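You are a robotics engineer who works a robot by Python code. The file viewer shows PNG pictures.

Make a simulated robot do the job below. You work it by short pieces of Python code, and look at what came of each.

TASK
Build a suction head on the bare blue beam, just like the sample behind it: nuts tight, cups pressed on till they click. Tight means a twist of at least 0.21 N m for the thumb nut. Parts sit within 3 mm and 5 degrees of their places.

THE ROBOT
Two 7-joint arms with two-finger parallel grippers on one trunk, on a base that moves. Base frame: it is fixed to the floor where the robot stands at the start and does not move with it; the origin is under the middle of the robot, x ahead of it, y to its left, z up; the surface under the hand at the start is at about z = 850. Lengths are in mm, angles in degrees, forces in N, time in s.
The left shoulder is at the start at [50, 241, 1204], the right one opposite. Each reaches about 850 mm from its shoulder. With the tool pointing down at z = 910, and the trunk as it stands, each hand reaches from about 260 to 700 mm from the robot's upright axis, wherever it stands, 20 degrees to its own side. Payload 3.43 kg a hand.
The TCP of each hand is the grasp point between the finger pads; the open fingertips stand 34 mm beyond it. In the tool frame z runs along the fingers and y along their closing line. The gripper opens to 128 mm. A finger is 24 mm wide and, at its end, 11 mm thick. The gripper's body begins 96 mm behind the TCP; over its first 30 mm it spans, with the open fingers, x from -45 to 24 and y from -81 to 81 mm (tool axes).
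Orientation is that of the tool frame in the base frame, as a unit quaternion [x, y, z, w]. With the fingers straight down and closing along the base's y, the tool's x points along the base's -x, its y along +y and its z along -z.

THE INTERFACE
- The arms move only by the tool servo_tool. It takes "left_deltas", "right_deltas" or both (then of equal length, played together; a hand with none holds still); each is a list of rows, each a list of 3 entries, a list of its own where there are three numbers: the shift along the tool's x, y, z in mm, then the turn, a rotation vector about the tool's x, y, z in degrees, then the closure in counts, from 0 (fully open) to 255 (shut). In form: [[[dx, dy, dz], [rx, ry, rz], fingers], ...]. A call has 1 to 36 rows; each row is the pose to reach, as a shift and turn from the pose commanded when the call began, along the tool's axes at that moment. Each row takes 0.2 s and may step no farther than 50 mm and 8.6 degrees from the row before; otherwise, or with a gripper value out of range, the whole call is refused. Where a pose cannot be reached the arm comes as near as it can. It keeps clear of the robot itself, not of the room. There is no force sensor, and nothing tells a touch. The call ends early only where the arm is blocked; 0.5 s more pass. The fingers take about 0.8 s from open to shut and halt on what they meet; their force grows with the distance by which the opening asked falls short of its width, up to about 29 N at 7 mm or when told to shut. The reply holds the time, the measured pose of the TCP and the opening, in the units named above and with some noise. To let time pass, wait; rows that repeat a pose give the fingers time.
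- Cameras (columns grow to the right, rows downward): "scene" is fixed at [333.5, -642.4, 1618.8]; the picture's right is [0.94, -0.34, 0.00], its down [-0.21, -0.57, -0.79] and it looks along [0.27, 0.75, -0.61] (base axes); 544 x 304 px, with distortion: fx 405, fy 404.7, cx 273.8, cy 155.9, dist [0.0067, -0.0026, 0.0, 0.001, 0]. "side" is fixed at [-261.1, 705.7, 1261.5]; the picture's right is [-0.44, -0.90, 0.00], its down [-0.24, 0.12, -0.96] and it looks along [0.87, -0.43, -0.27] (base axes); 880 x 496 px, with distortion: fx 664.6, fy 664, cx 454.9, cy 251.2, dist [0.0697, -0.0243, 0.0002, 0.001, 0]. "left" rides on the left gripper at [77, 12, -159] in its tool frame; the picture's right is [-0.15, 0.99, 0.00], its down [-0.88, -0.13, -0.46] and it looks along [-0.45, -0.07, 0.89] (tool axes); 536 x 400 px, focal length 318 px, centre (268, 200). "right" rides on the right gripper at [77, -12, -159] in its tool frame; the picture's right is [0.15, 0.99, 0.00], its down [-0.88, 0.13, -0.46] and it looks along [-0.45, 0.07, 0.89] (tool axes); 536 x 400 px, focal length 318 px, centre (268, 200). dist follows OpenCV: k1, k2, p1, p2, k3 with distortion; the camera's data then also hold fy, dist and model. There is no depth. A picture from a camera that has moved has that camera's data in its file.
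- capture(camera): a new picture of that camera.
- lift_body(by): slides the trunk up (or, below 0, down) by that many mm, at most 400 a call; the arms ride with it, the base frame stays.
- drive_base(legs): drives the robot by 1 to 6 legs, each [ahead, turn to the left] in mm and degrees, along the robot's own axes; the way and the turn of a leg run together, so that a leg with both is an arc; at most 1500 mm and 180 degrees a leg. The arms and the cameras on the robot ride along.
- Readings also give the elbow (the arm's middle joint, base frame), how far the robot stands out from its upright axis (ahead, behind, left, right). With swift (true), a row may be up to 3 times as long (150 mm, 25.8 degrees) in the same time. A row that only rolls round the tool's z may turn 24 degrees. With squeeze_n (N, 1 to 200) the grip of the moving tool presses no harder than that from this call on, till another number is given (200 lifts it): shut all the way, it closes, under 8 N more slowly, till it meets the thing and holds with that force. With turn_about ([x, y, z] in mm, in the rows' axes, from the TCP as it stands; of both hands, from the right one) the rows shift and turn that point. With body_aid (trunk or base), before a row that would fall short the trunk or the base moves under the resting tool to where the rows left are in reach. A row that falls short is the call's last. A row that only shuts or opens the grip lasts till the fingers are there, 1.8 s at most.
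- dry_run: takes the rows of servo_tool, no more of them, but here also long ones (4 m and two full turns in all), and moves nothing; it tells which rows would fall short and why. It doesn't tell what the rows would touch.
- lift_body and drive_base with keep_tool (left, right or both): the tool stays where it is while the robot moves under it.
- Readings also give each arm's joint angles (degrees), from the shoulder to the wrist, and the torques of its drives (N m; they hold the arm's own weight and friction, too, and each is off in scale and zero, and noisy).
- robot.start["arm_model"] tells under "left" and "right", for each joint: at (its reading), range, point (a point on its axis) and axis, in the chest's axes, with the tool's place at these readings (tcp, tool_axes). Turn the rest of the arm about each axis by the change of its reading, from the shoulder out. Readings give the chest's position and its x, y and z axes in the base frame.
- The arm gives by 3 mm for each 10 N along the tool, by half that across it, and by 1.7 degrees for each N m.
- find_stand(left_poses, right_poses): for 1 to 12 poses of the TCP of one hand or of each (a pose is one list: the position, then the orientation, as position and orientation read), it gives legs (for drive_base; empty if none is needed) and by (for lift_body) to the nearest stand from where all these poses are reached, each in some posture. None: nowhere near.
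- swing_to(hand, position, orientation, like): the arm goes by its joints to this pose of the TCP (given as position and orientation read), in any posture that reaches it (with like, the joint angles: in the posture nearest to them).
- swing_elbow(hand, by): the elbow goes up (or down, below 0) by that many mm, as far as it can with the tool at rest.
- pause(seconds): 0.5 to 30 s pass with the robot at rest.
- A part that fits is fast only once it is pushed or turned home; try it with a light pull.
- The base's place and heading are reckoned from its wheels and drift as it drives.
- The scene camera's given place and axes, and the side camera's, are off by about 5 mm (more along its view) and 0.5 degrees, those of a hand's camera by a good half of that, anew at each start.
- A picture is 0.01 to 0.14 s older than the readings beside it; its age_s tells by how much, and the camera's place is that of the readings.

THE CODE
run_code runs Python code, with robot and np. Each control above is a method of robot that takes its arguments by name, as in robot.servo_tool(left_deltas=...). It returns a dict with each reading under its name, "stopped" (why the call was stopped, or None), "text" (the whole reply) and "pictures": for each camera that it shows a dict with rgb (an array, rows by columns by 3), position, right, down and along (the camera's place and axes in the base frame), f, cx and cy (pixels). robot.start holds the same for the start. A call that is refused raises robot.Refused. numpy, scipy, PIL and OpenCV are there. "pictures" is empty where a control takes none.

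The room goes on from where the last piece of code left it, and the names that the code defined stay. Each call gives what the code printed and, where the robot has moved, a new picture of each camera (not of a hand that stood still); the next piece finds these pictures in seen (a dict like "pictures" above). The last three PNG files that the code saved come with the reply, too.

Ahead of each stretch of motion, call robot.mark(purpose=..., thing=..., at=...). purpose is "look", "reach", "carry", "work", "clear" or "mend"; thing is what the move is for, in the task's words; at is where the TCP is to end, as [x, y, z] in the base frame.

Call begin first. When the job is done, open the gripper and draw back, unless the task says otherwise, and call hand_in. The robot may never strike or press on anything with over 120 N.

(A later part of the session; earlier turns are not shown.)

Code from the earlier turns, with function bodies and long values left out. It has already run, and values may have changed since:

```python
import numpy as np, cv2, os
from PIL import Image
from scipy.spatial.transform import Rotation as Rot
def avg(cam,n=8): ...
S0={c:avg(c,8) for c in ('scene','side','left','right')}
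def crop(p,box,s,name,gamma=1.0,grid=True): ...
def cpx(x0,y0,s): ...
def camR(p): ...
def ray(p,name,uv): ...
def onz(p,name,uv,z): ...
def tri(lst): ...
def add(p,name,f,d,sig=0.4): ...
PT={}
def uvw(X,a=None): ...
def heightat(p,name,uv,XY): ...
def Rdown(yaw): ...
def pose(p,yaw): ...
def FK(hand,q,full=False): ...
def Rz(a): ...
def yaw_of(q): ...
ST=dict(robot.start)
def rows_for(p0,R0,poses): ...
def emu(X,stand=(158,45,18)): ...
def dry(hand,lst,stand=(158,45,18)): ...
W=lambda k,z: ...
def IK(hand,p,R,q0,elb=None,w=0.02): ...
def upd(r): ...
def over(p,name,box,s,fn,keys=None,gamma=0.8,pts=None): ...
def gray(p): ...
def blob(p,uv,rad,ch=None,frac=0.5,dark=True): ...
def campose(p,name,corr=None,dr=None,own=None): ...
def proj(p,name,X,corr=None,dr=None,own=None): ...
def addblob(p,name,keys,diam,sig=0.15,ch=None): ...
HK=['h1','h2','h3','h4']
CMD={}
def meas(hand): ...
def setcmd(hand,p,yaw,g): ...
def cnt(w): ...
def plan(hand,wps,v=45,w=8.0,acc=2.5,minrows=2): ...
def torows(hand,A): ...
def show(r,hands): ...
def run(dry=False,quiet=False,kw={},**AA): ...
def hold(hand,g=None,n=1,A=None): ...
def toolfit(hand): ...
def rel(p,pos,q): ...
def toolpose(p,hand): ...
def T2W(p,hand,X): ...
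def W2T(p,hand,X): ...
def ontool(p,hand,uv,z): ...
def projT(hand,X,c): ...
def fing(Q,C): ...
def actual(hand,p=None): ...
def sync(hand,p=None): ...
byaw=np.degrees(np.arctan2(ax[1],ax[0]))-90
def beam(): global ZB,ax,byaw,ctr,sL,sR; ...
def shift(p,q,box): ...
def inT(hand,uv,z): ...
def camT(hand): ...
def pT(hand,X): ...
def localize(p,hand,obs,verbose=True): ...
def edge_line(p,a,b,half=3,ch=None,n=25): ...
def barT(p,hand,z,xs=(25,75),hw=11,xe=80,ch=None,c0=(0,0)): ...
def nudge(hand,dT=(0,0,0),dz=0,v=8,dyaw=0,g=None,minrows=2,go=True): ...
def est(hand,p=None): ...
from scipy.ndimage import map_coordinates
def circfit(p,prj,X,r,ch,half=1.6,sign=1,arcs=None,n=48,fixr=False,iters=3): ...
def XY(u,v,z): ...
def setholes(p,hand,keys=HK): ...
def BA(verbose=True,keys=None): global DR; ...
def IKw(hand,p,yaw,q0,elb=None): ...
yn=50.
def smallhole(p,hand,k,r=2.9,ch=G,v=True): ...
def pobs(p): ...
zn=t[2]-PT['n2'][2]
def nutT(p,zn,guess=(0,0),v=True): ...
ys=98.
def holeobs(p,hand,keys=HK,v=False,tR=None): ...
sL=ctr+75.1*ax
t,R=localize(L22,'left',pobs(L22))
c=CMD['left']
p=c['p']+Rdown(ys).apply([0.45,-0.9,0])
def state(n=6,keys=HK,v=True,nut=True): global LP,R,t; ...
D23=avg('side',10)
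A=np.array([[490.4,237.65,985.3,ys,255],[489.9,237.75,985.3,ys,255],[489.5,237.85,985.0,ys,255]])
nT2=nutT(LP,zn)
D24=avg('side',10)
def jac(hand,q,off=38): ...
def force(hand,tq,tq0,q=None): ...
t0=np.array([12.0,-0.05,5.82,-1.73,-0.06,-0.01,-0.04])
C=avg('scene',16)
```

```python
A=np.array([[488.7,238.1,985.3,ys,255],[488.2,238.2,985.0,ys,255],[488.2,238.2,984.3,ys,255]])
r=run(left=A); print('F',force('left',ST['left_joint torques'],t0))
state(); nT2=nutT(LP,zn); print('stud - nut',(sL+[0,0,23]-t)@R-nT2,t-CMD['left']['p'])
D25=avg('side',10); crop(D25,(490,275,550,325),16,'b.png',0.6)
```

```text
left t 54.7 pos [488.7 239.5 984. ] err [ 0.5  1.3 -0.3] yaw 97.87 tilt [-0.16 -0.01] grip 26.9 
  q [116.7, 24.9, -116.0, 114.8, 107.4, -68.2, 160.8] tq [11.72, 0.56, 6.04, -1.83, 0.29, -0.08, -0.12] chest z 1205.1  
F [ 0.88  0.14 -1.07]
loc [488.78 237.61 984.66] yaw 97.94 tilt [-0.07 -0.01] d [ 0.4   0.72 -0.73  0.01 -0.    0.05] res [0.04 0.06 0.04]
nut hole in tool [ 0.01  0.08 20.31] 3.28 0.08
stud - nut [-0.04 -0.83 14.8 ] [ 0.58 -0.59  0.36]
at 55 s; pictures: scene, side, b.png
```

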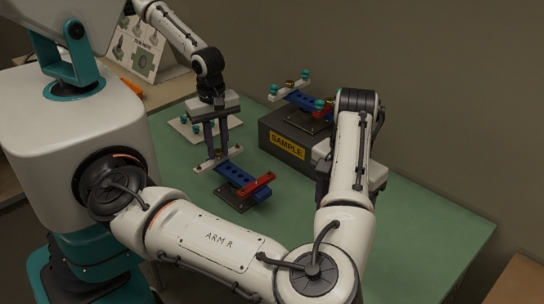

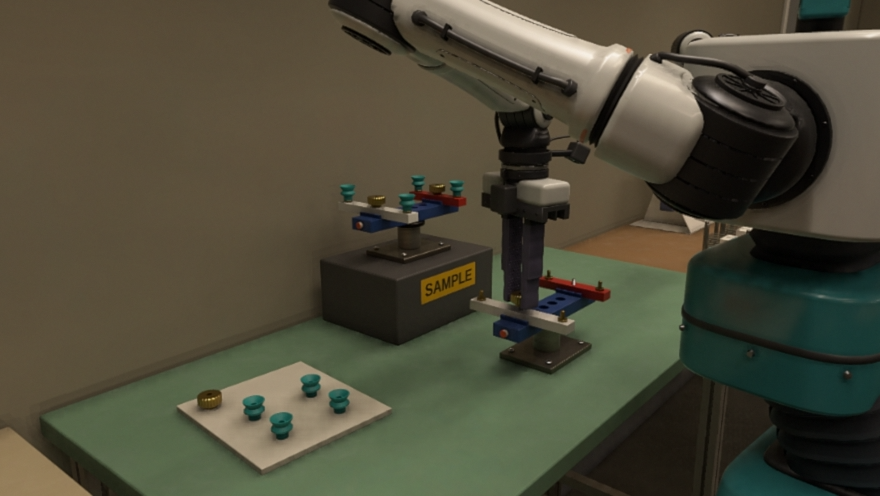

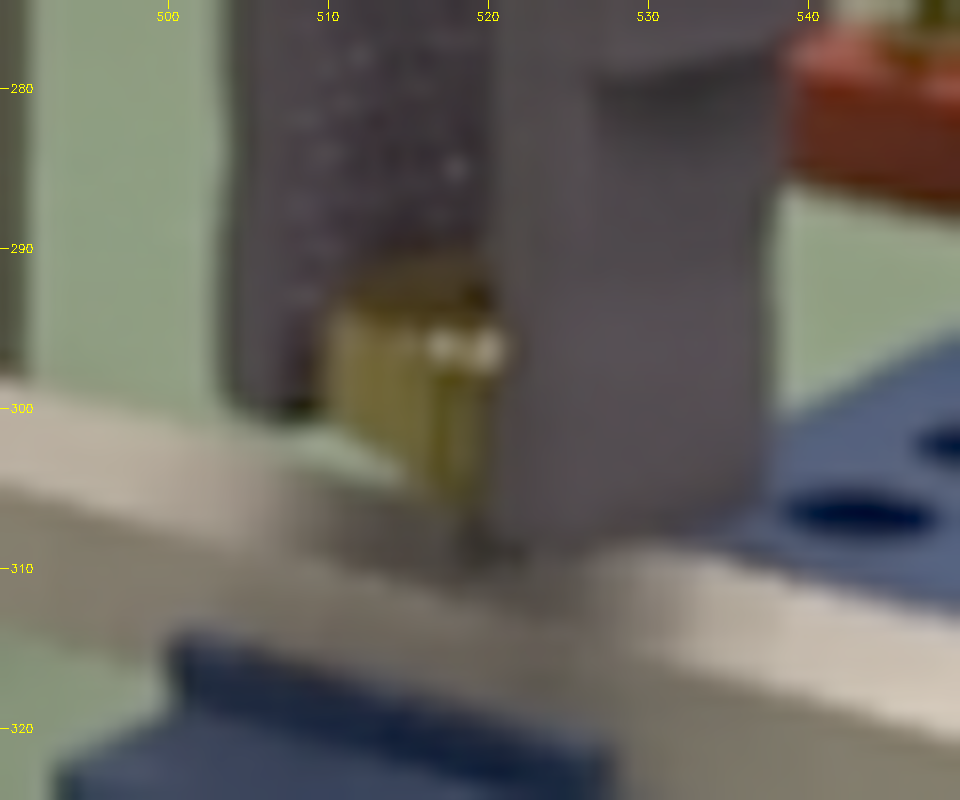

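```python
robot.mark(purpose='work',thing='thumb nut',at=[489.5,237.7,977])
A=np.array([[488.7,238.2,982.8,ys,255],[488.9,238.2,981.3,ys,255]])
r=run(left=A); print('F',force('left',ST['left_joint torques'],t0))
state(); print('stud - nut',(sL+[0,0,23]-t)@R-nT2,t-CMD['left']['p'])
```

```text
left t 55.4 pos [489.2 237.8 982.1] err [ 0.3 -0.4  0.8] yaw 97.87 tilt [-0.16 -0.01] grip 26.9 
  q [116.4, 24.8, -116.1, 114.6, 107.2, -68.1, 160.7] tq [11.7, -0.36, 5.97, -2.08, -0.04, 0.22, -0.07] chest z 1205.1  
F [-0.6   0.77  0.73]
loc [489.45 237.81 982.55] yaw 97.95 tilt [-0.13 -0.12] d [ 0.55  0.24 -1.29  0.   -0.    0.04] res [0.03 0.04 0.03]
stud - nut [-0.   -0.18 12.69] [ 0.55 -0.39  1.25]
at 55 s; pictures: scene, side
```

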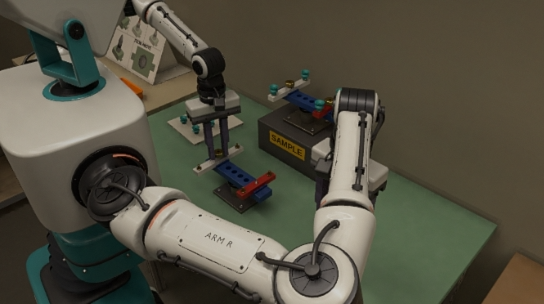

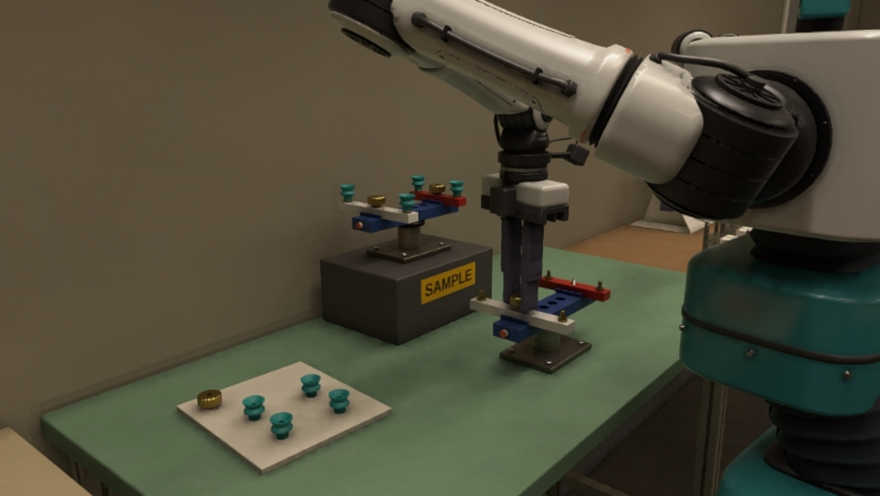

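```python
def roll(hand,dyaw,z=None,g=None,step=23.5,pre=None):
    c=CMD[hand]; base=np.r_[c['p'],c['yaw'],c['g']] if pre is None else pre[-1].copy()
    n=2
    while True:
        k=np.arange(n)+0.5; sp=np.minimum(1,np.minimum(k,n-k)/1.0)
        if sp.sum()*step>=abs(dyaw): break
        n+=1
    u=np.cumsum(sp)/sp.sum(); A=np.array([base]*n); A[:,3]=base[3]+dyaw*u
    if z is not None: A[:,2]=base[2]+(z-base[2])*u
    if g is not None: A[:,4]=g
    return A if pre is None else np.vstack([pre,A])
pre=np.array([[489.0,238.1,979.6,ys,255],[489.0,238.1,978.3,ys,255]])
A=roll('left',-322,pre=pre); r=run(dry=True,left=A)
if 'every row' in r['text']:
    r=run(left=A); print('F',force('left',ST['left_joint torques'],t0)); print([l for l in r['text'].split('\n') if 'allow' in l])
    state(); nT2=nutT(LP,zn); print('stud - nut',(sL+[0,0,23]-t)@R-nT2,t-CMD['left']['p'])
    crop(LP,(210,130,330,230),8,'a.png',0.7)
    D26=avg('side',10); crop(D26,(490,275,550,325),16,'b.png',0.6)
```

```text
17 rows every row is in reach
left t 59.2 pos [489.9 238.5 980.6] err [0.9 0.4 2.3] yaw 136.31 tilt [-0.26 -0.02] grip 26.9 
  q [100.4, 29.2, -98.6, 114.5, 97.0, -83.2, -157.6] tq [10.56, -1.12, 5.39, -1.37, -0.69, 0.63, -0.11] chest z 1202.8  
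F [-2.35  1.88  5.07]
["left joints allow a turn about the tool's z of: [10.0, -360.0]"]
loc [489.56 237.66 981.68] yaw 136.33 tilt [-0.21  0.05] d [ 0.39  1.53  0.65  0.   -0.   -0.01] res [0.04 0.05 0.02]
nut hole in tool [ 0.02 -0.01 20.31] 3.19 0.07
stud - nut [-0.03 -0.05 11.82] [ 0.56 -0.44  3.38]
at 59 s; pictures: scene, left, side, a.png, b.png
```

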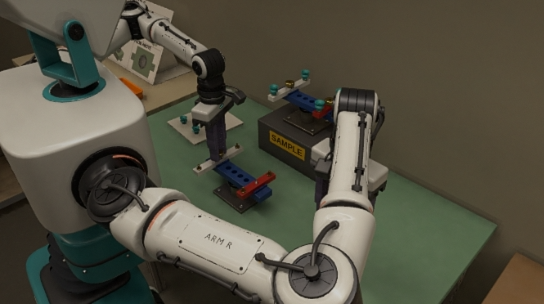

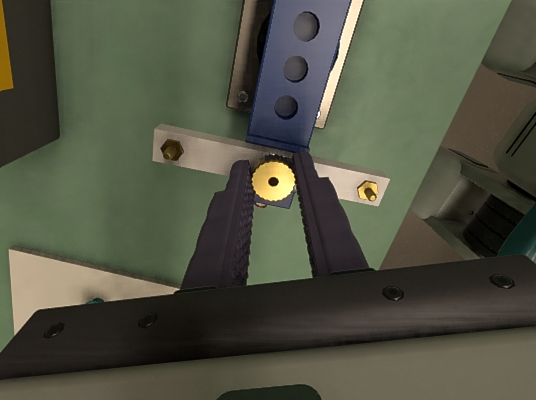

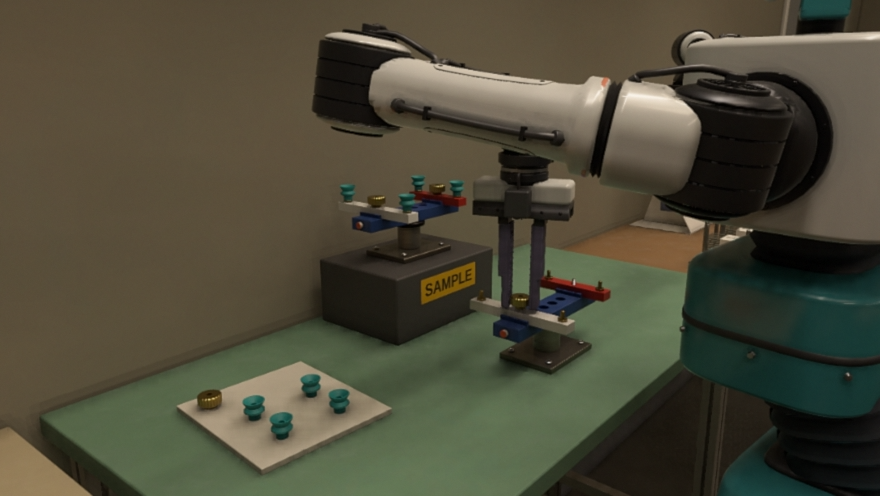

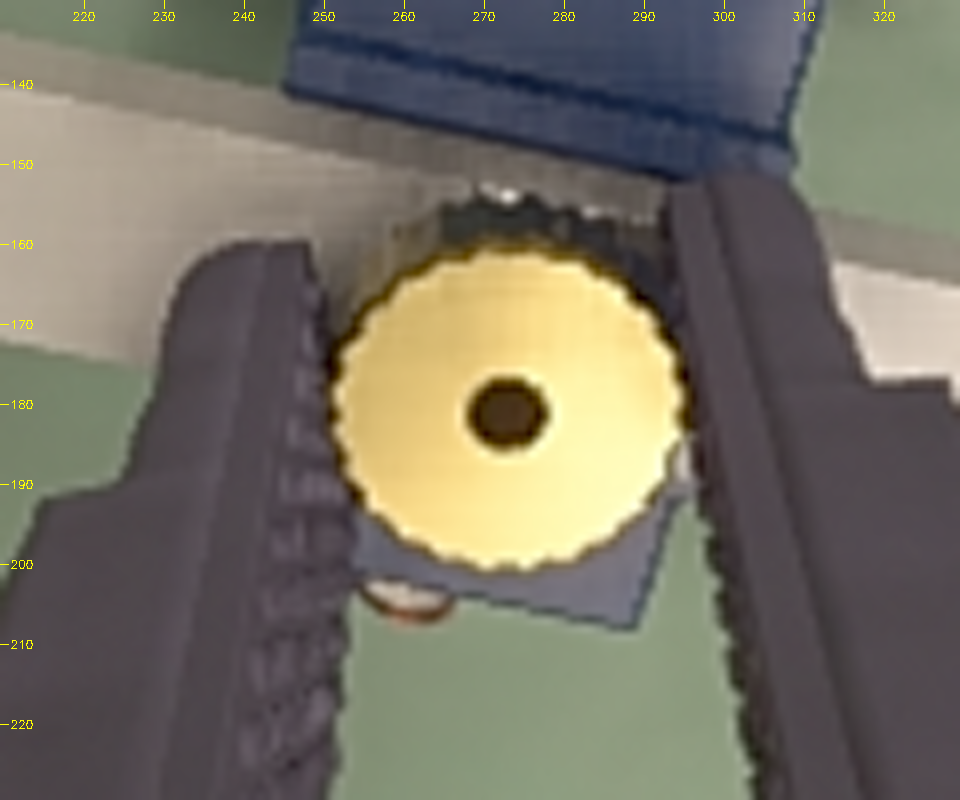

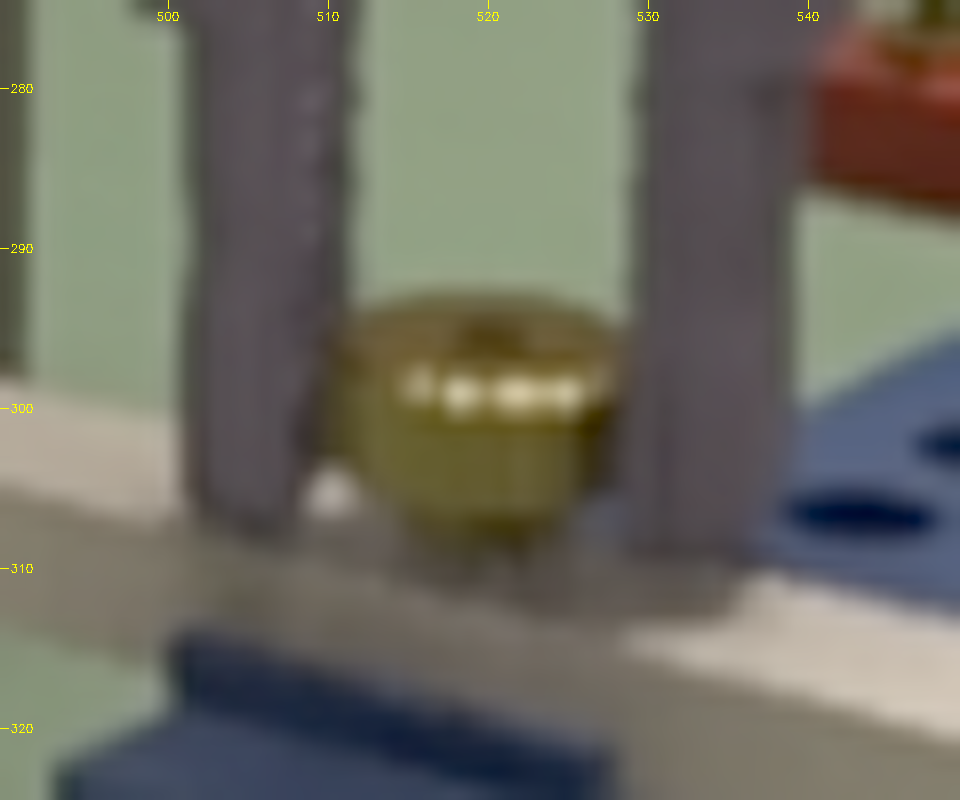

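```python
def nutZ(stud):
    # height of the nut's top from the ray through its hole, the nut being on the stud's axis
    X=nutT(LP,zn,v=False); uv=pT('left',X); a=R@inT('left',uv,0)+t; b=R@inT('left',uv,40)+t; d=b-a
    s=np.dot(stud[:2]-a[:2],d[:2])/np.dot(d[:2],d[:2]); return (a+s*d)[2],X
GO=cnt(37)
def regrip_rows(xy,z,back):
    c=CMD['left']; pre=np.array([[xy[0],xy[1],z,c['yaw'],255],[xy[0],xy[1],z,c['yaw'],GO]])
    A=roll('left',back,pre=pre); return np.vstack([A,hold('left',255,1,A)])
def report(stud,keys=HK):
    state(keys=keys,v=False); z,X=nutZ(stud)
    print('t',ST['time_s'],'hand',t,'err',t-CMD['left']['p'],'nut top %.2f'%z,'in tool',X,'stud',(stud+[0,0,23]-t)@R,'grip',ST['left_grip_width'],'J7',ST['left_joint angles'][6],'tq',ST['left_joint torques'],'yawerr %.2f'%((actual('left',LP)[1]-CMD['left']['yaw']+180)%360-180))
    return z
print(nutZ(sL))
zc=980.5
for i in range(2):
    A=roll('left',-322,pre=regrip_rows([489.0,238.1],zc,322))
    r=run(left=A,quiet=True); z=report(sL); zc-=0.9
    if r['stopped'] or abs(ST['left_joint torques'][6]+0.08)>0.15: break
D27=avg('side',10); crop(D27,(490,275,550,325),16,'b.png',0.6); crop(LP,(210,130,330,230),8,'a.png',0.7)
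```

```text
(np.float64(961.2052478291937), array([ 0.02, -0.01, 20.31]))
t 67.8 hand [489.87 237.24 980.06] err [ 0.87 -0.86 -0.44] nut top 960.58 in tool [-1.04 -0.09 20.31] stud [-0.7  -0.03 30.52] grip 26.9 J7 -157.5 tq [14.82, 0.54, 8.13, -0.72, 0.11, -0.19, -0.02] yawerr 0.06
t 75.8 hand [490.28 236.97 980.07] err [ 1.28 -1.13  0.47] nut top 959.77 in tool [-1.19 -0.05 20.31] stud [-1.23  0.03 30.52] grip 26.9 J7 -157.7 tq [12.75, 0.46, 7.11, -0.32, 0.38, -0.62, -0.12] yawerr -0.11
at 76 s; pictures: scene, side, b.png, a.png
```

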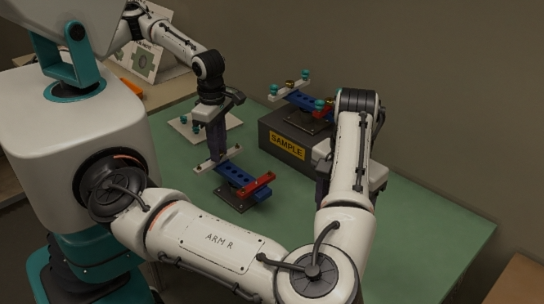

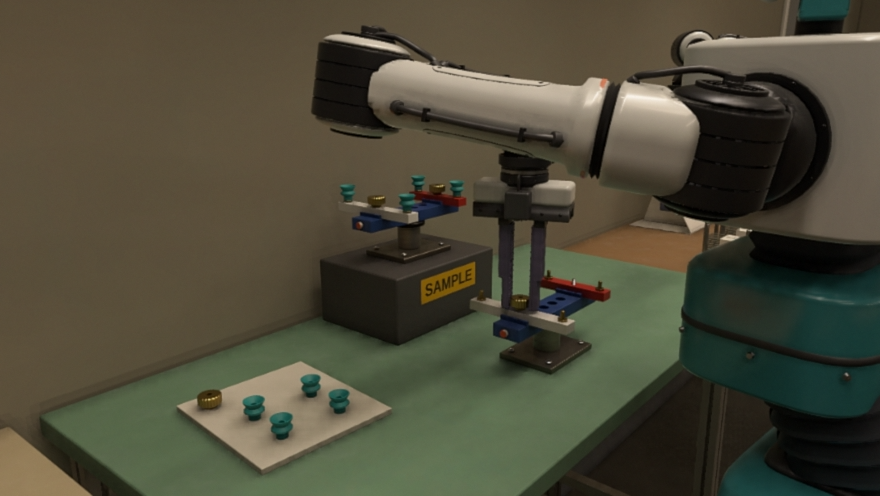

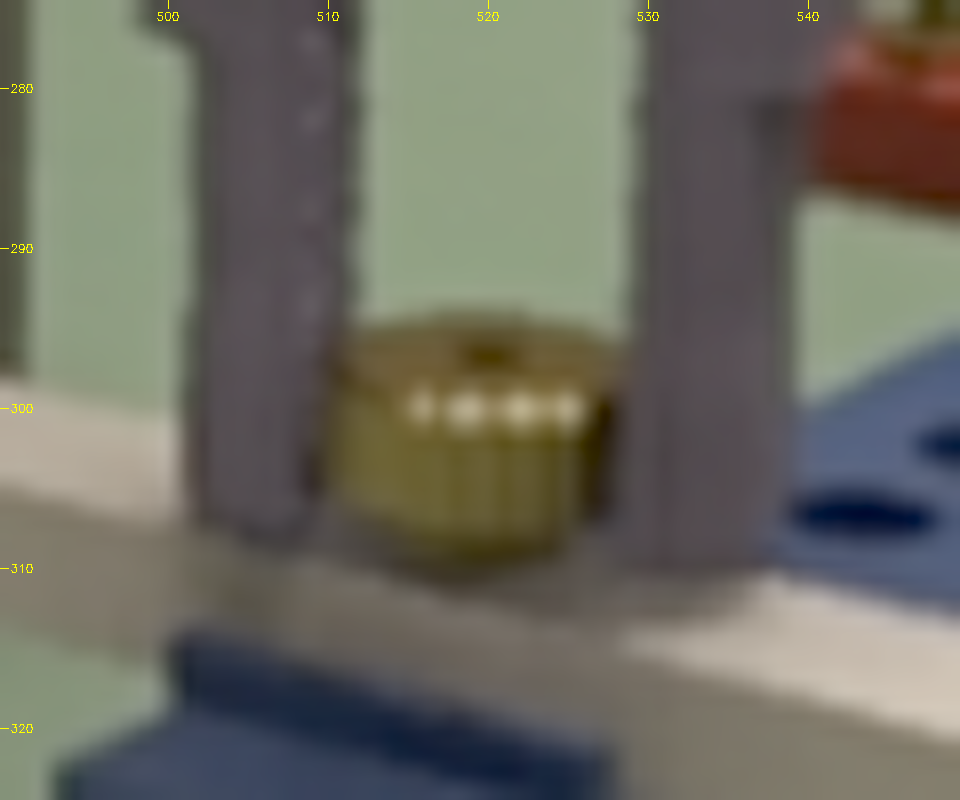

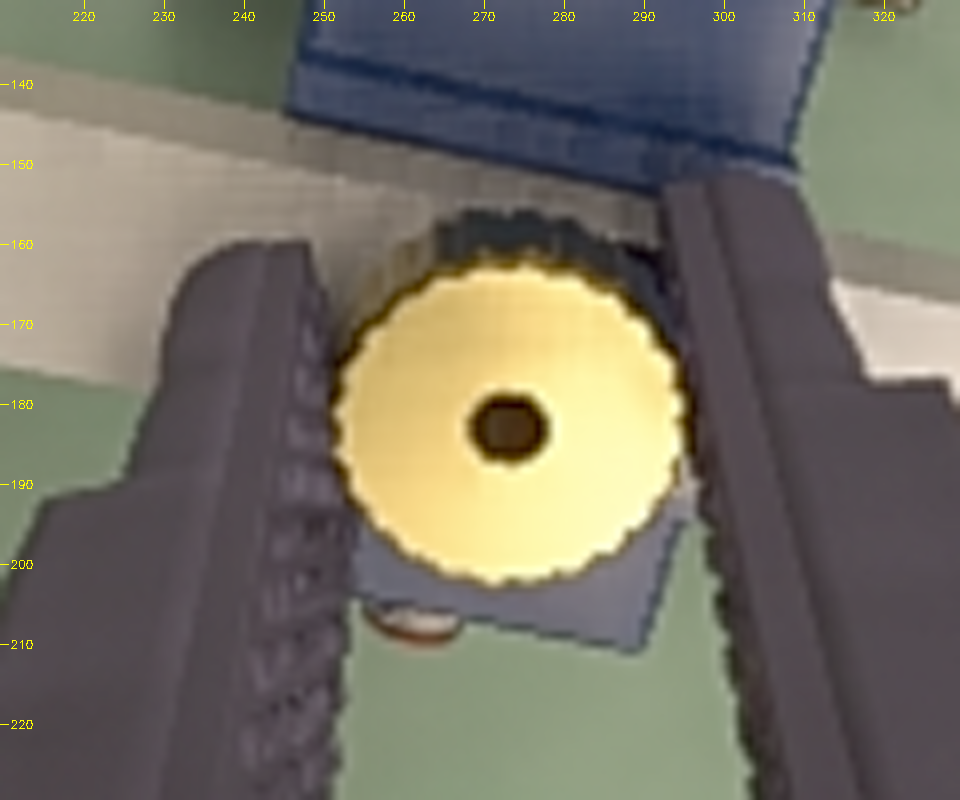

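```python
zc=978.6
for i in range(3):
    A=roll('left',-322,pre=regrip_rows([488.9,238.9],zc,322))
    r=run(left=A,quiet=True); z=report(sL); zc=z+20.3-1.2
    if r['stopped'] or abs(ST['left_joint torques'][6]+0.08)>0.15 or z<957.7: break
D28=avg('side',10); crop(D28,(490,275,550,325),16,'b.png',0.6); crop(LP,(210,130,330,230),8,'a.png',0.7)
```

```text
t 83.8 hand [489.61 237.63 979.22] err [ 0.71 -1.27  0.62] nut top 958.48 in tool [-0.03 -0.04 20.31] stud [-0.26  0.01 29.67] grip 26.8 J7 -157.6 tq [12.5, 0.67, 6.9, -0.19, 0.52, -0.66, -0.14] yawerr -0.15
t 91.9 hand [489.38 237.91 980.2 ] err [ 0.48 -0.99  2.62] nut top 958.11 in tool [ 0.9  -0.04 20.31] stud [ 0.1  -0.   30.65] grip 27.3 J7 -157.4 tq [11.42, -0.29, 6.13, -0.49, 0.12, -0.1, -0.33] yawerr 0.31
at 92 s; pictures: scene, side, b.png, a.png
```

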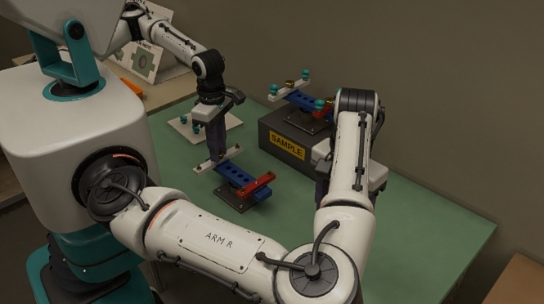

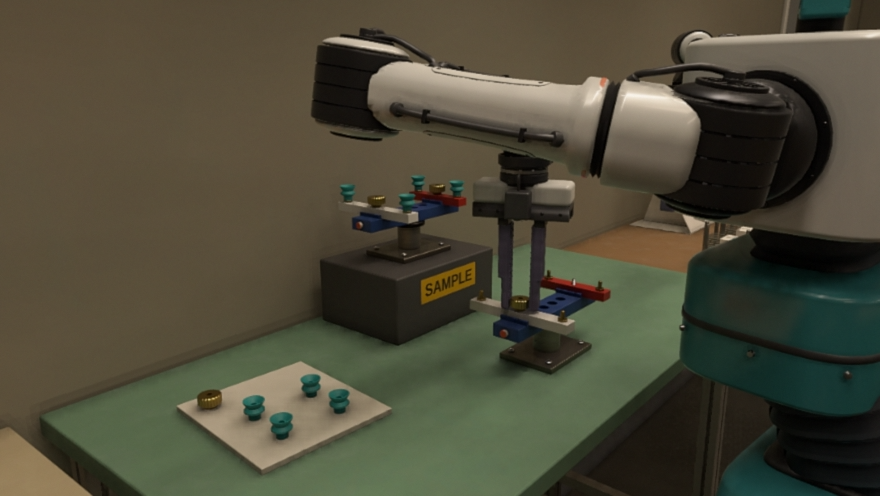

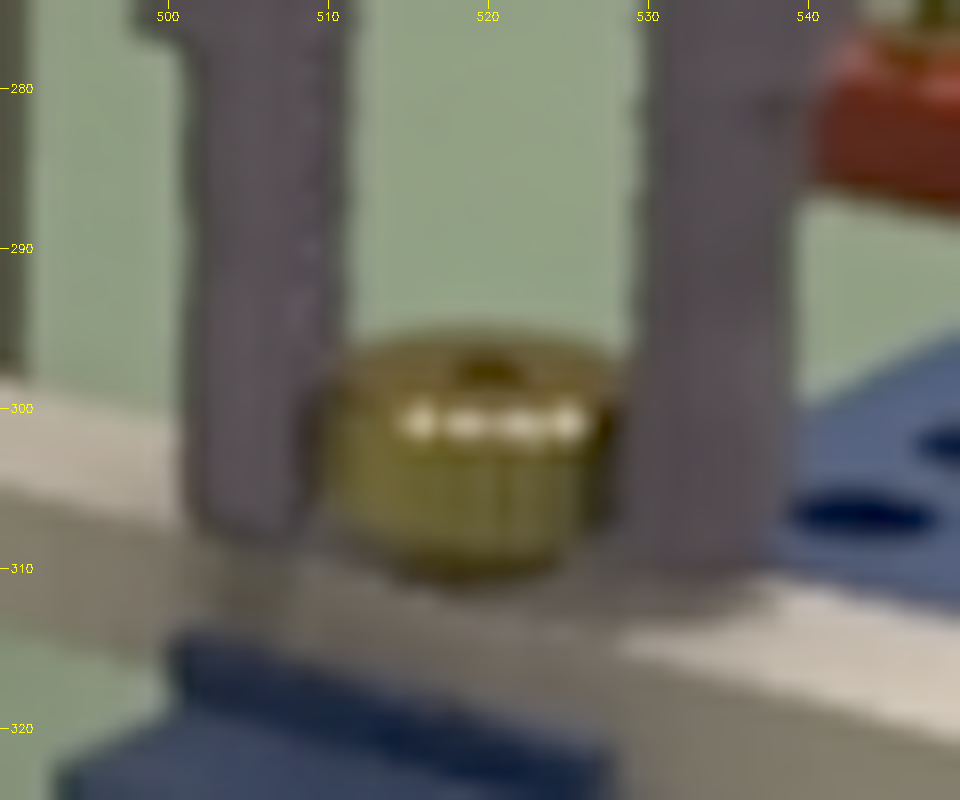

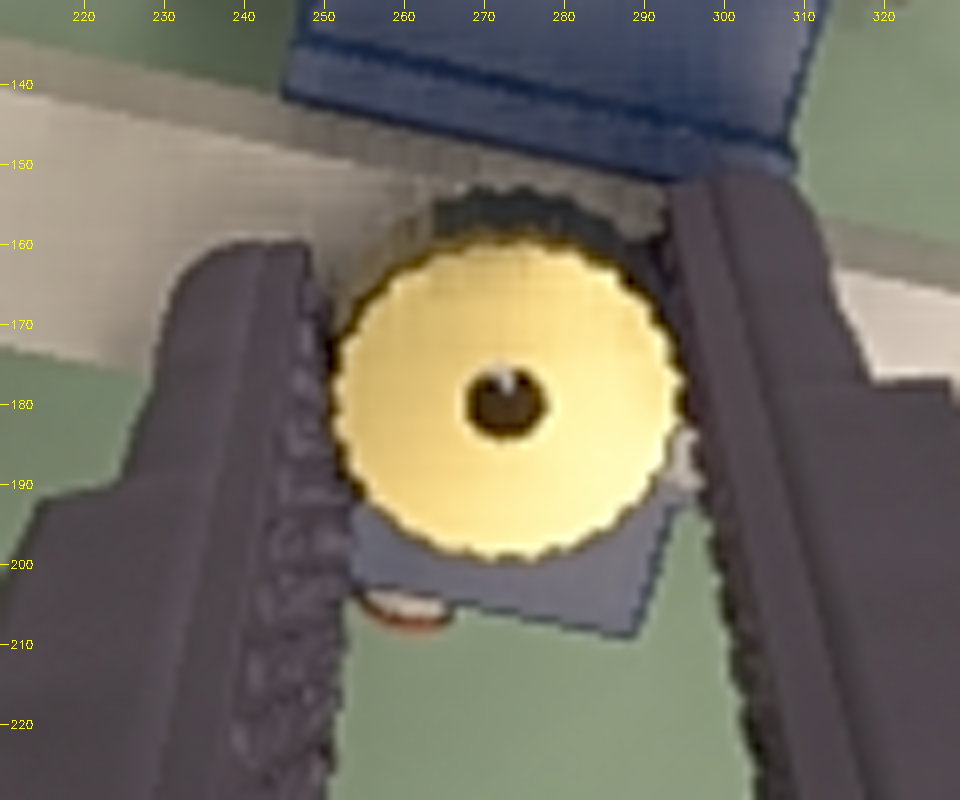

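```python
print(ST['left_position'])
def knurl(p,X,r=13.2,arcs=(100,260)):
    # angular brightness profile round the nut's rim in the tool frame
    th=np.radians(np.arange(0,360,0.5)); g=gray(p).astype(np.float32); out=0
    for rr in (r-0.3,r,r+0.3):
        U=pT('left',X+np.stack([rr*np.cos(th),rr*np.sin(th),0*th],1)); out=out+map_coordinates(g,[U[:,1],U[:,0]],order=3)
    out=out-np.convolve(np.r_[out[-15:],out,out[:15]],np.ones(31)/31,'valid')
    F=np.fft.rfft(out); k=np.argmax(np.abs(F[15:45]))+15
    return k,round(float(-np.degrees(np.angle(F[k]))/k),2),round(float(np.abs(F[k])/len(th)),1)
print(knurl(LP,nutT(LP,zn)))
Lprev=LP
for i in range(2):
    c=CMD['left']; A=np.array([[*c['p'],c['yaw']-2.5,255],[*c['p'],c['yaw']-4,255]])
    r=run(left=A,quiet=True); report(sL); print(knurl(LP,nutT(LP,zn,v=False)))
Image.fromarray(np.hstack([crop(Lprev,(235,140,310,215),8,None,0.9),crop(LP,(235,140,310,215),8,None,0.9)])).save('a.png')
```

```text
[487.7, 239.4, 978.8]
nut hole in tool [ 0.9  -0.04 20.31] 3.15 0.1
(np.int64(24), -0.15, 50.0)
t 92.5 hand [489.62 237.69 980.15] err [ 0.72 -1.21  2.57] nut top 958.09 in tool [ 0.59  0.06 20.31] stud [-0.2   0.06 30.6 ] grip 27.0 J7 -161.5 tq [11.2, 0.17, 6.06, -0.41, 0.0, -0.06, -0.28] yawerr 0.06
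(np.int64(24), -4.44, 50.0)
t 93.1 hand [489.2  238.06 980.12] err [ 0.3  -0.84  2.54] nut top 958.14 in tool [ 1.01  0.05 20.31] stud [ 0.24  0.   30.58] grip 27.0 J7 -165.4 tq [11.41, 0.5, 5.64, -0.6, -0.31, -0.25, -0.24] yawerr 0.17
(np.int64(24), 6.68, 43.3)
at 93 s; pictures: scene, left, side, a.png
```

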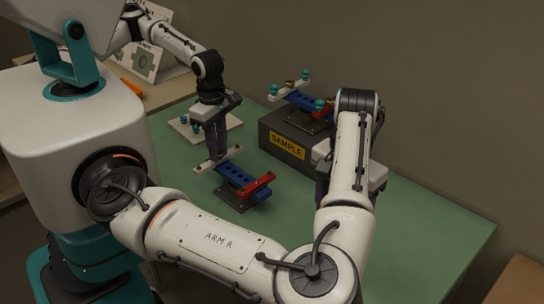

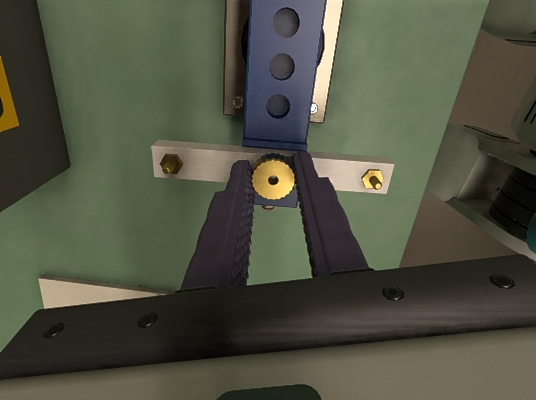

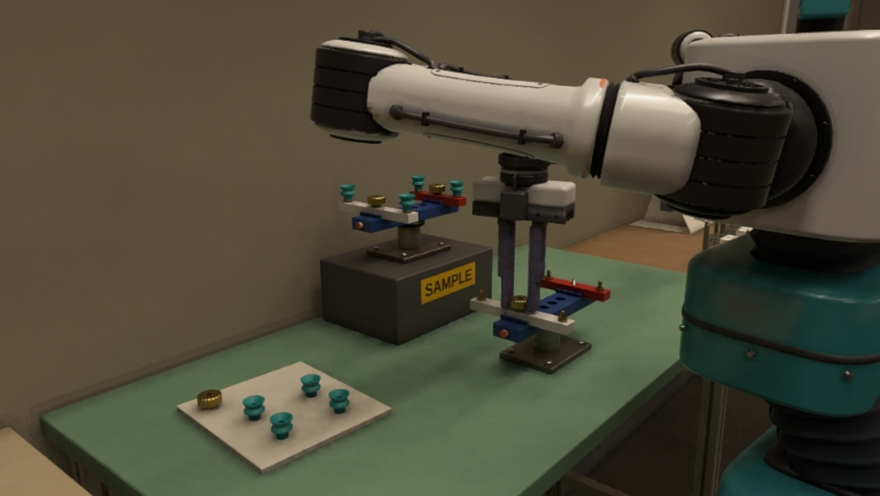

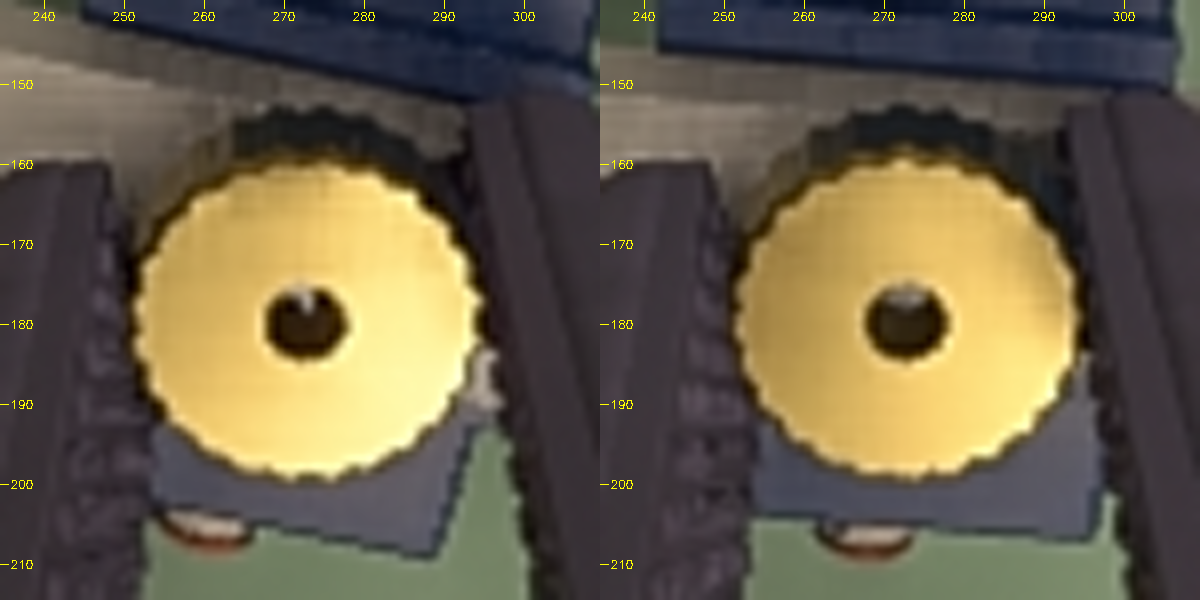

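```python
for i in range(3):
    r=upd(robot.pause(seconds=0.5)); print(r['time_s'],r['left_joint torques'],r['left_joint angles'][6],r['left_grip_width'])
report(sL); print(knurl(LP,nutT(LP,zn,v=False)))
```

```text
93.6 [11.69, 0.17, 5.5, -1.19, -0.12, -0.35, -0.22] -165.4 26.5
94.1 [12.08, 0.34, 5.41, -0.71, -0.39, -0.38, -0.07] -165.5 26.5
94.6 [11.65, 0.39, 5.53, -1.37, -0.13, -0.53, -0.19] -165.6 26.5
t 94.6 hand [489.19 238.09 980.13] err [ 0.29 -0.81  2.55] nut top 958.23 in tool [ 1.01  0.05 20.31] stud [ 0.27 -0.01 30.58] grip 26.5 J7 -165.6 tq [11.65, 0.39, 5.53, -1.37, -0.13, -0.53, -0.19] yawerr -0.02
(np.int64(24), 6.38, 43.1)
at 95 s; pictures: scene, side
```

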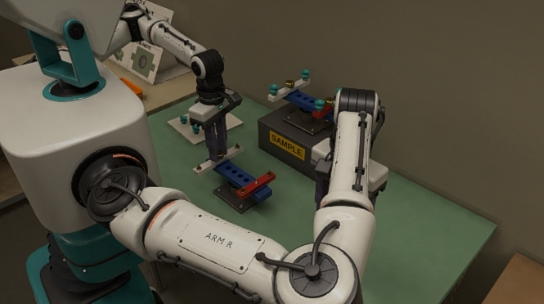

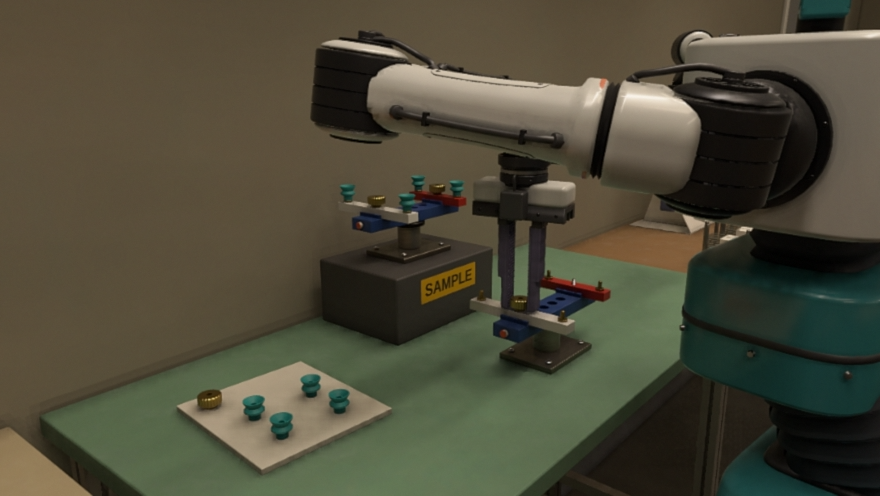

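```python
tq0=np.array([11.8,0.3,5.5,-1.1,-0.2,-0.4,-0.15]); Lb=LP; z0=t[2]
c=CMD['left']; A=np.array([[*c['p'][:2],z,c['yaw'],255] for z in (981,984,986.5)])
r=run(left=A); print('F',force('left',ST['left_joint torques'],tq0)); report(sL); print('hand rose',t[2]-z0)
```

```text
left t 95.7 pos [489.3 238.8 978.8] err [ 0.4 -0.1 -7.7] yaw 127.79 tilt [-0.1  -0.21] grip 26.5 
  q [98.9, 29.8, -97.2, 115.0, 96.0, -84.1, -165.9] tq [17.6, 0.58, 10.91, -1.26, 0.38, -0.87, -0.06] chest z 1204.7  
F [  2.46  -0.68 -20.03]
t 95.7 hand [489.27 238.16 981.01] err [ 0.37 -0.74 -5.49] nut top 958.19 in tool [ 1.5   0.07 20.31] stud [ 0.4  -0.06 31.47] grip 26.5 J7 -165.9 tq [17.6, 0.58, 10.91, -1.26, 0.38, -0.87, -0.06] yawerr -0.28
hand rose 0.8822919702998888
at 96 s; pictures: scene, side
```

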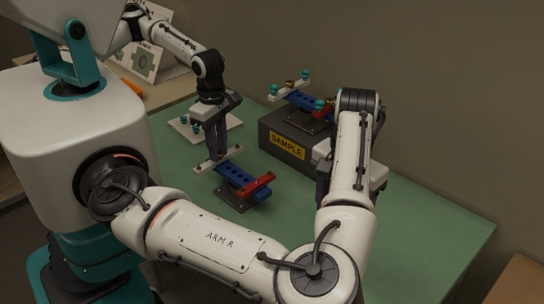

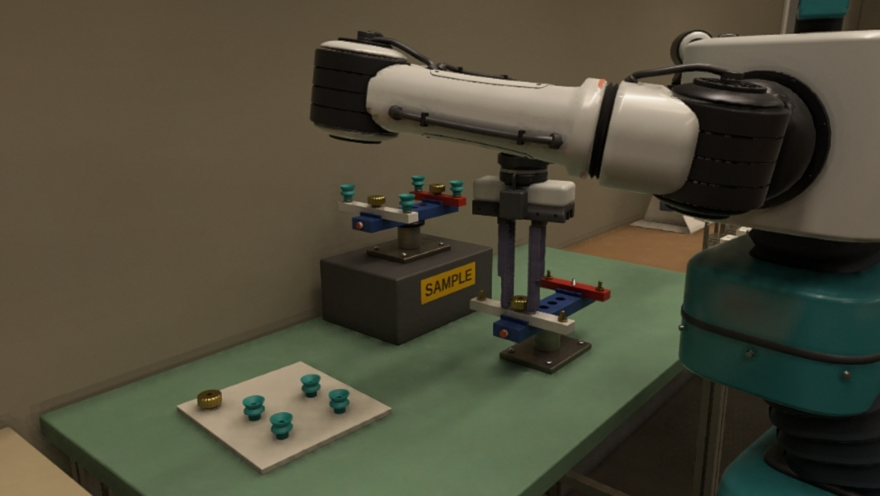

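```python
c=dict(CMD['left']); tgt=np.r_[PT['n1'][:2]+[0.5,-0.3],925]
robot.mark(purpose='clear',thing='thumb nut',at=[489,238,1005])
A0=np.array([[*c['p'][:2],980.5,c['yaw'],255],[*c['p'][:2],980.5,c['yaw'],cnt(40)]])
setcmd('left',A0[-1,:3],c['yaw'],cnt(40)); p0=A0[-1,:3]
A=plan('left',[(p0+[0,0,24],c['yaw']+12,None),(np.r_[500,330,1025],-150,cnt(46)),(np.r_[545,590,985],20,None),(tgt+[0,-1,22],yn,None),(tgt,yn,None)],v=40,w=21,acc=2.5)
CMD['left']=c
print(A)
r=run(left=A0,quiet=True)
r=run(dry=True,left=A)
if 'every row' in r['text']:
    robot.mark(purpose='reach',thing='thumb nut',at=[float(tgt[0]),float(tgt[1]),894])
    r=run(left=A,kw=dict(swift=True)); print(est('left'),tgt)
    L30=avg('left',8); over(L30,'left',(150,20,400,260),4,'a.png')
    D30=avg('side',16); crop(D30,(465,255,625,350),8,'b.png',0.6)
```

```text
[[ 488.9   238.9   988.38 -228.75  175.31]
 [ 488.93  239.18 1006.17 -217.28  175.26]
 [ 490.84  255.8  1016.31 -196.59  172.13]
 [ 494.63  287.81 1022.38 -175.91  167.02]
 [ 498.97  322.35 1024.9  -155.22  163.55]
 [ 503.13  351.7  1024.65 -134.54  163.36]
 [ 507.78  381.32 1023.13 -113.85  163.36]
 [ 512.87  411.6  1020.46  -93.17  163.36]
 [ 518.31  442.53 1016.67  -72.48  163.36]
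 [ 524.03  474.15 1011.76  -51.79  163.36]
 [ 529.95  506.48 1005.68  -31.11  163.36]
 [ 536.01  539.61  998.36  -10.42  163.36]
 [ 542.13  573.63  989.64   10.26  163.36]
 [ 548.33  608.84  977.86   30.91  163.36]
 [ 553.89  640.44  955.66   48.39  163.36]
 [ 554.41  644.88  932.88   50.    163.36]
 [ 554.41  645.01  925.     50.    163.36]]
17 rows every row is in reach
left t 101.4 pos [556.5 642.1 927.4] err [ 2.09 -2.91  2.4 ] yaw 49.95 tilt [-0.26  0.01] grip 45.8 
  q [96.6, 48.0, -112.7, 57.2, 103.5, -77.8, 38.7] tq [15.28, -1.49, 5.56, -1.79, 0.06, -0.2, -0.09] chest z 1204.7  
(array([555.97, 642.39, 927.6 ]), np.float64(49.893926356573594)) [554.41 645.01 925.  ]
at 101 s; pictures: scene, left, side, a.png, b.png
```

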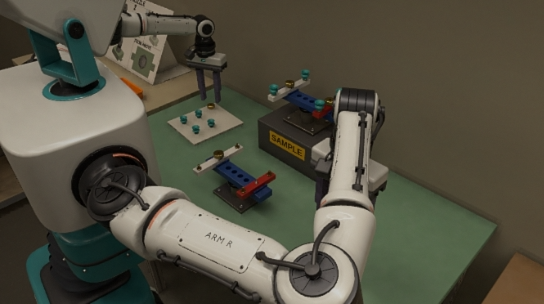

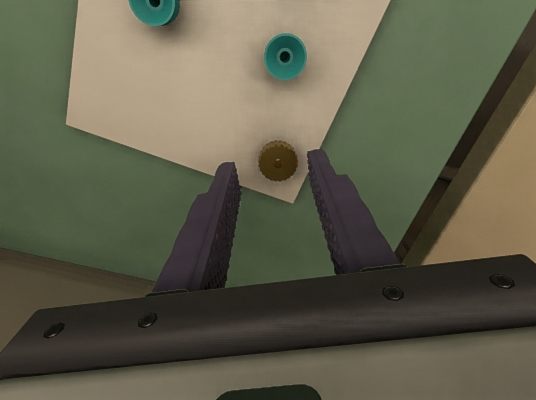

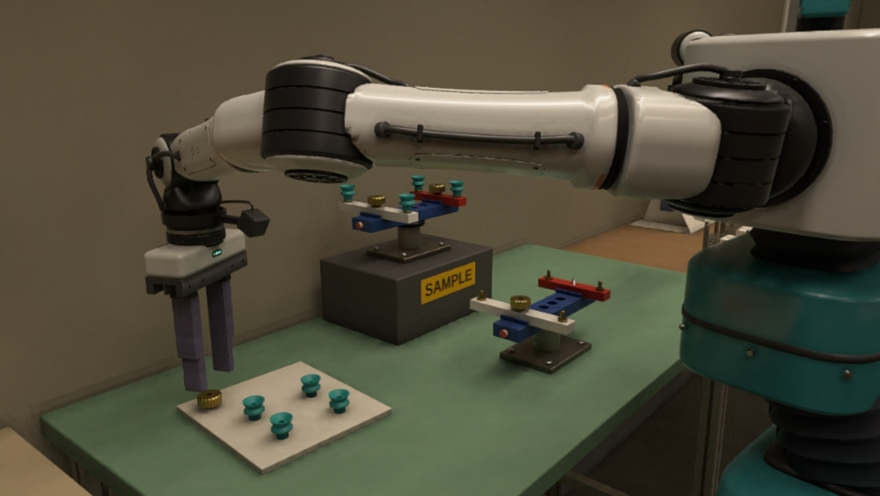

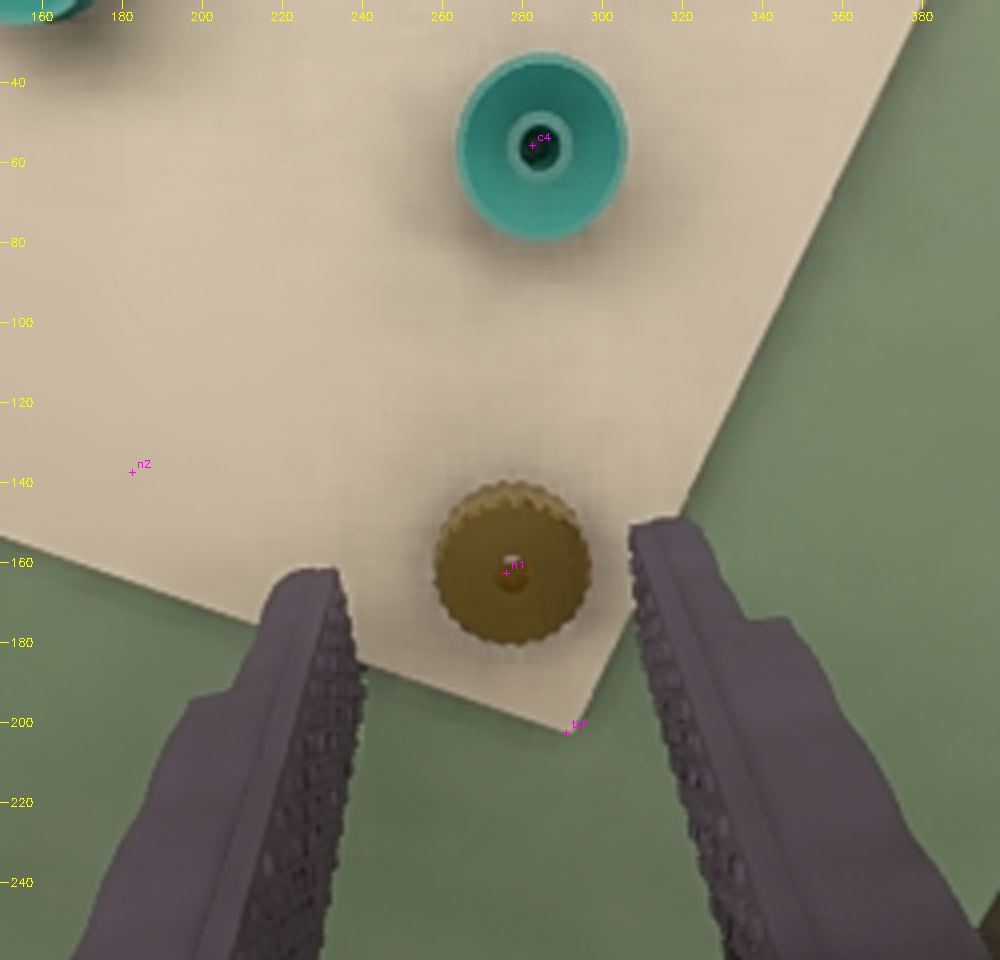

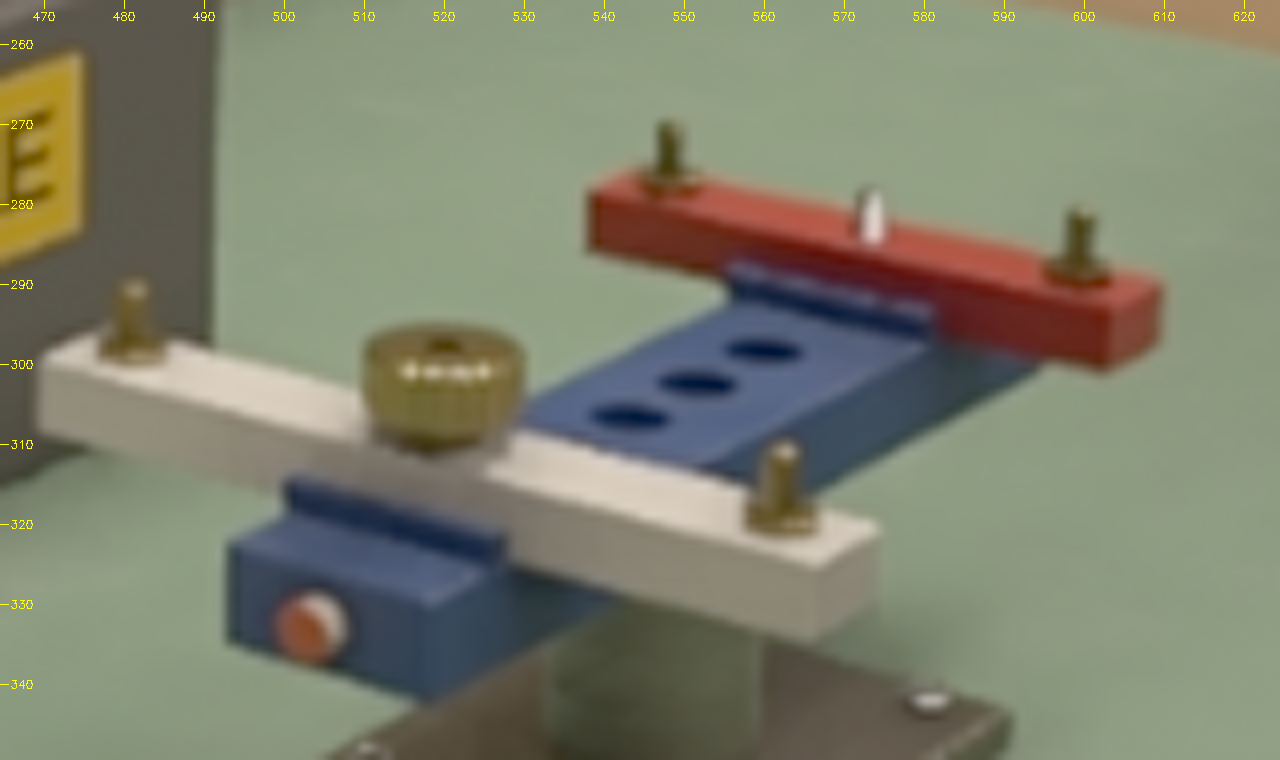

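```python
Ssl=PT['Snw'].copy(); Ssr=PT['Snr'].copy(); print(Ssl,Ssr,np.linalg.norm(Ssl-Ssr),np.degrees(np.arctan2(*(Ssl-Ssr)[[1,0]]))-90)
def wire(p,name,box,s,fn,base,zb,bt,nt,gamma=0.6):
    a=crop(p,box,s,None,gamma)
    def P(u,v,z):
        q=proj(p,name,np.r_[base[:2],zb]+Rz(byaw).apply([u,v,z])); return (int(((q[0]-box[0]+.5)*s)*16),int(((q[1]-box[1]+.5)*s)*16))
    def L(*q):
        for i in range(len(q)-1): cv2.line(a,P(*q[i]),P(*q[i+1]),(255,0,255),1,cv2.LINE_AA,4)
    L((21,34.5,0),(-21,34.5,0),(-21,15,0)); L((-21,34.5,0),(-21,34.5,-18),(21,34.5,-18),(21,34.5,0))
    L((80,11,bt),(-80,11,bt),(-80,-11,bt),(-80,-11,0),(-80,11,0),(-80,11,bt)); L((-80,11,0),(-21,11,0)); L((80,11,bt),(80,11,0),(21,11,0))
    L(*[(13.5*np.cos(k),13.5*np.sin(k),nt) for k in np.linspace(0,2*np.pi,40)])
    if fn: Image.fromarray(a).save(fn)
    return a
wire(D30,'side',(465,285,585,350),11,'a.png',sL,ZB,13,31.6)
wire(S0['side'],'side',(332,180,425,238),14,'b.png',Ssl,Ssl[2]-31.6,13,31.6)
```

```text
[ 743.61  355.28 1067.46] [ 806.72  219.71 1067.73] 149.53707762329464 24.96093880629323
at 101 s; pictures: a.png, b.png
```

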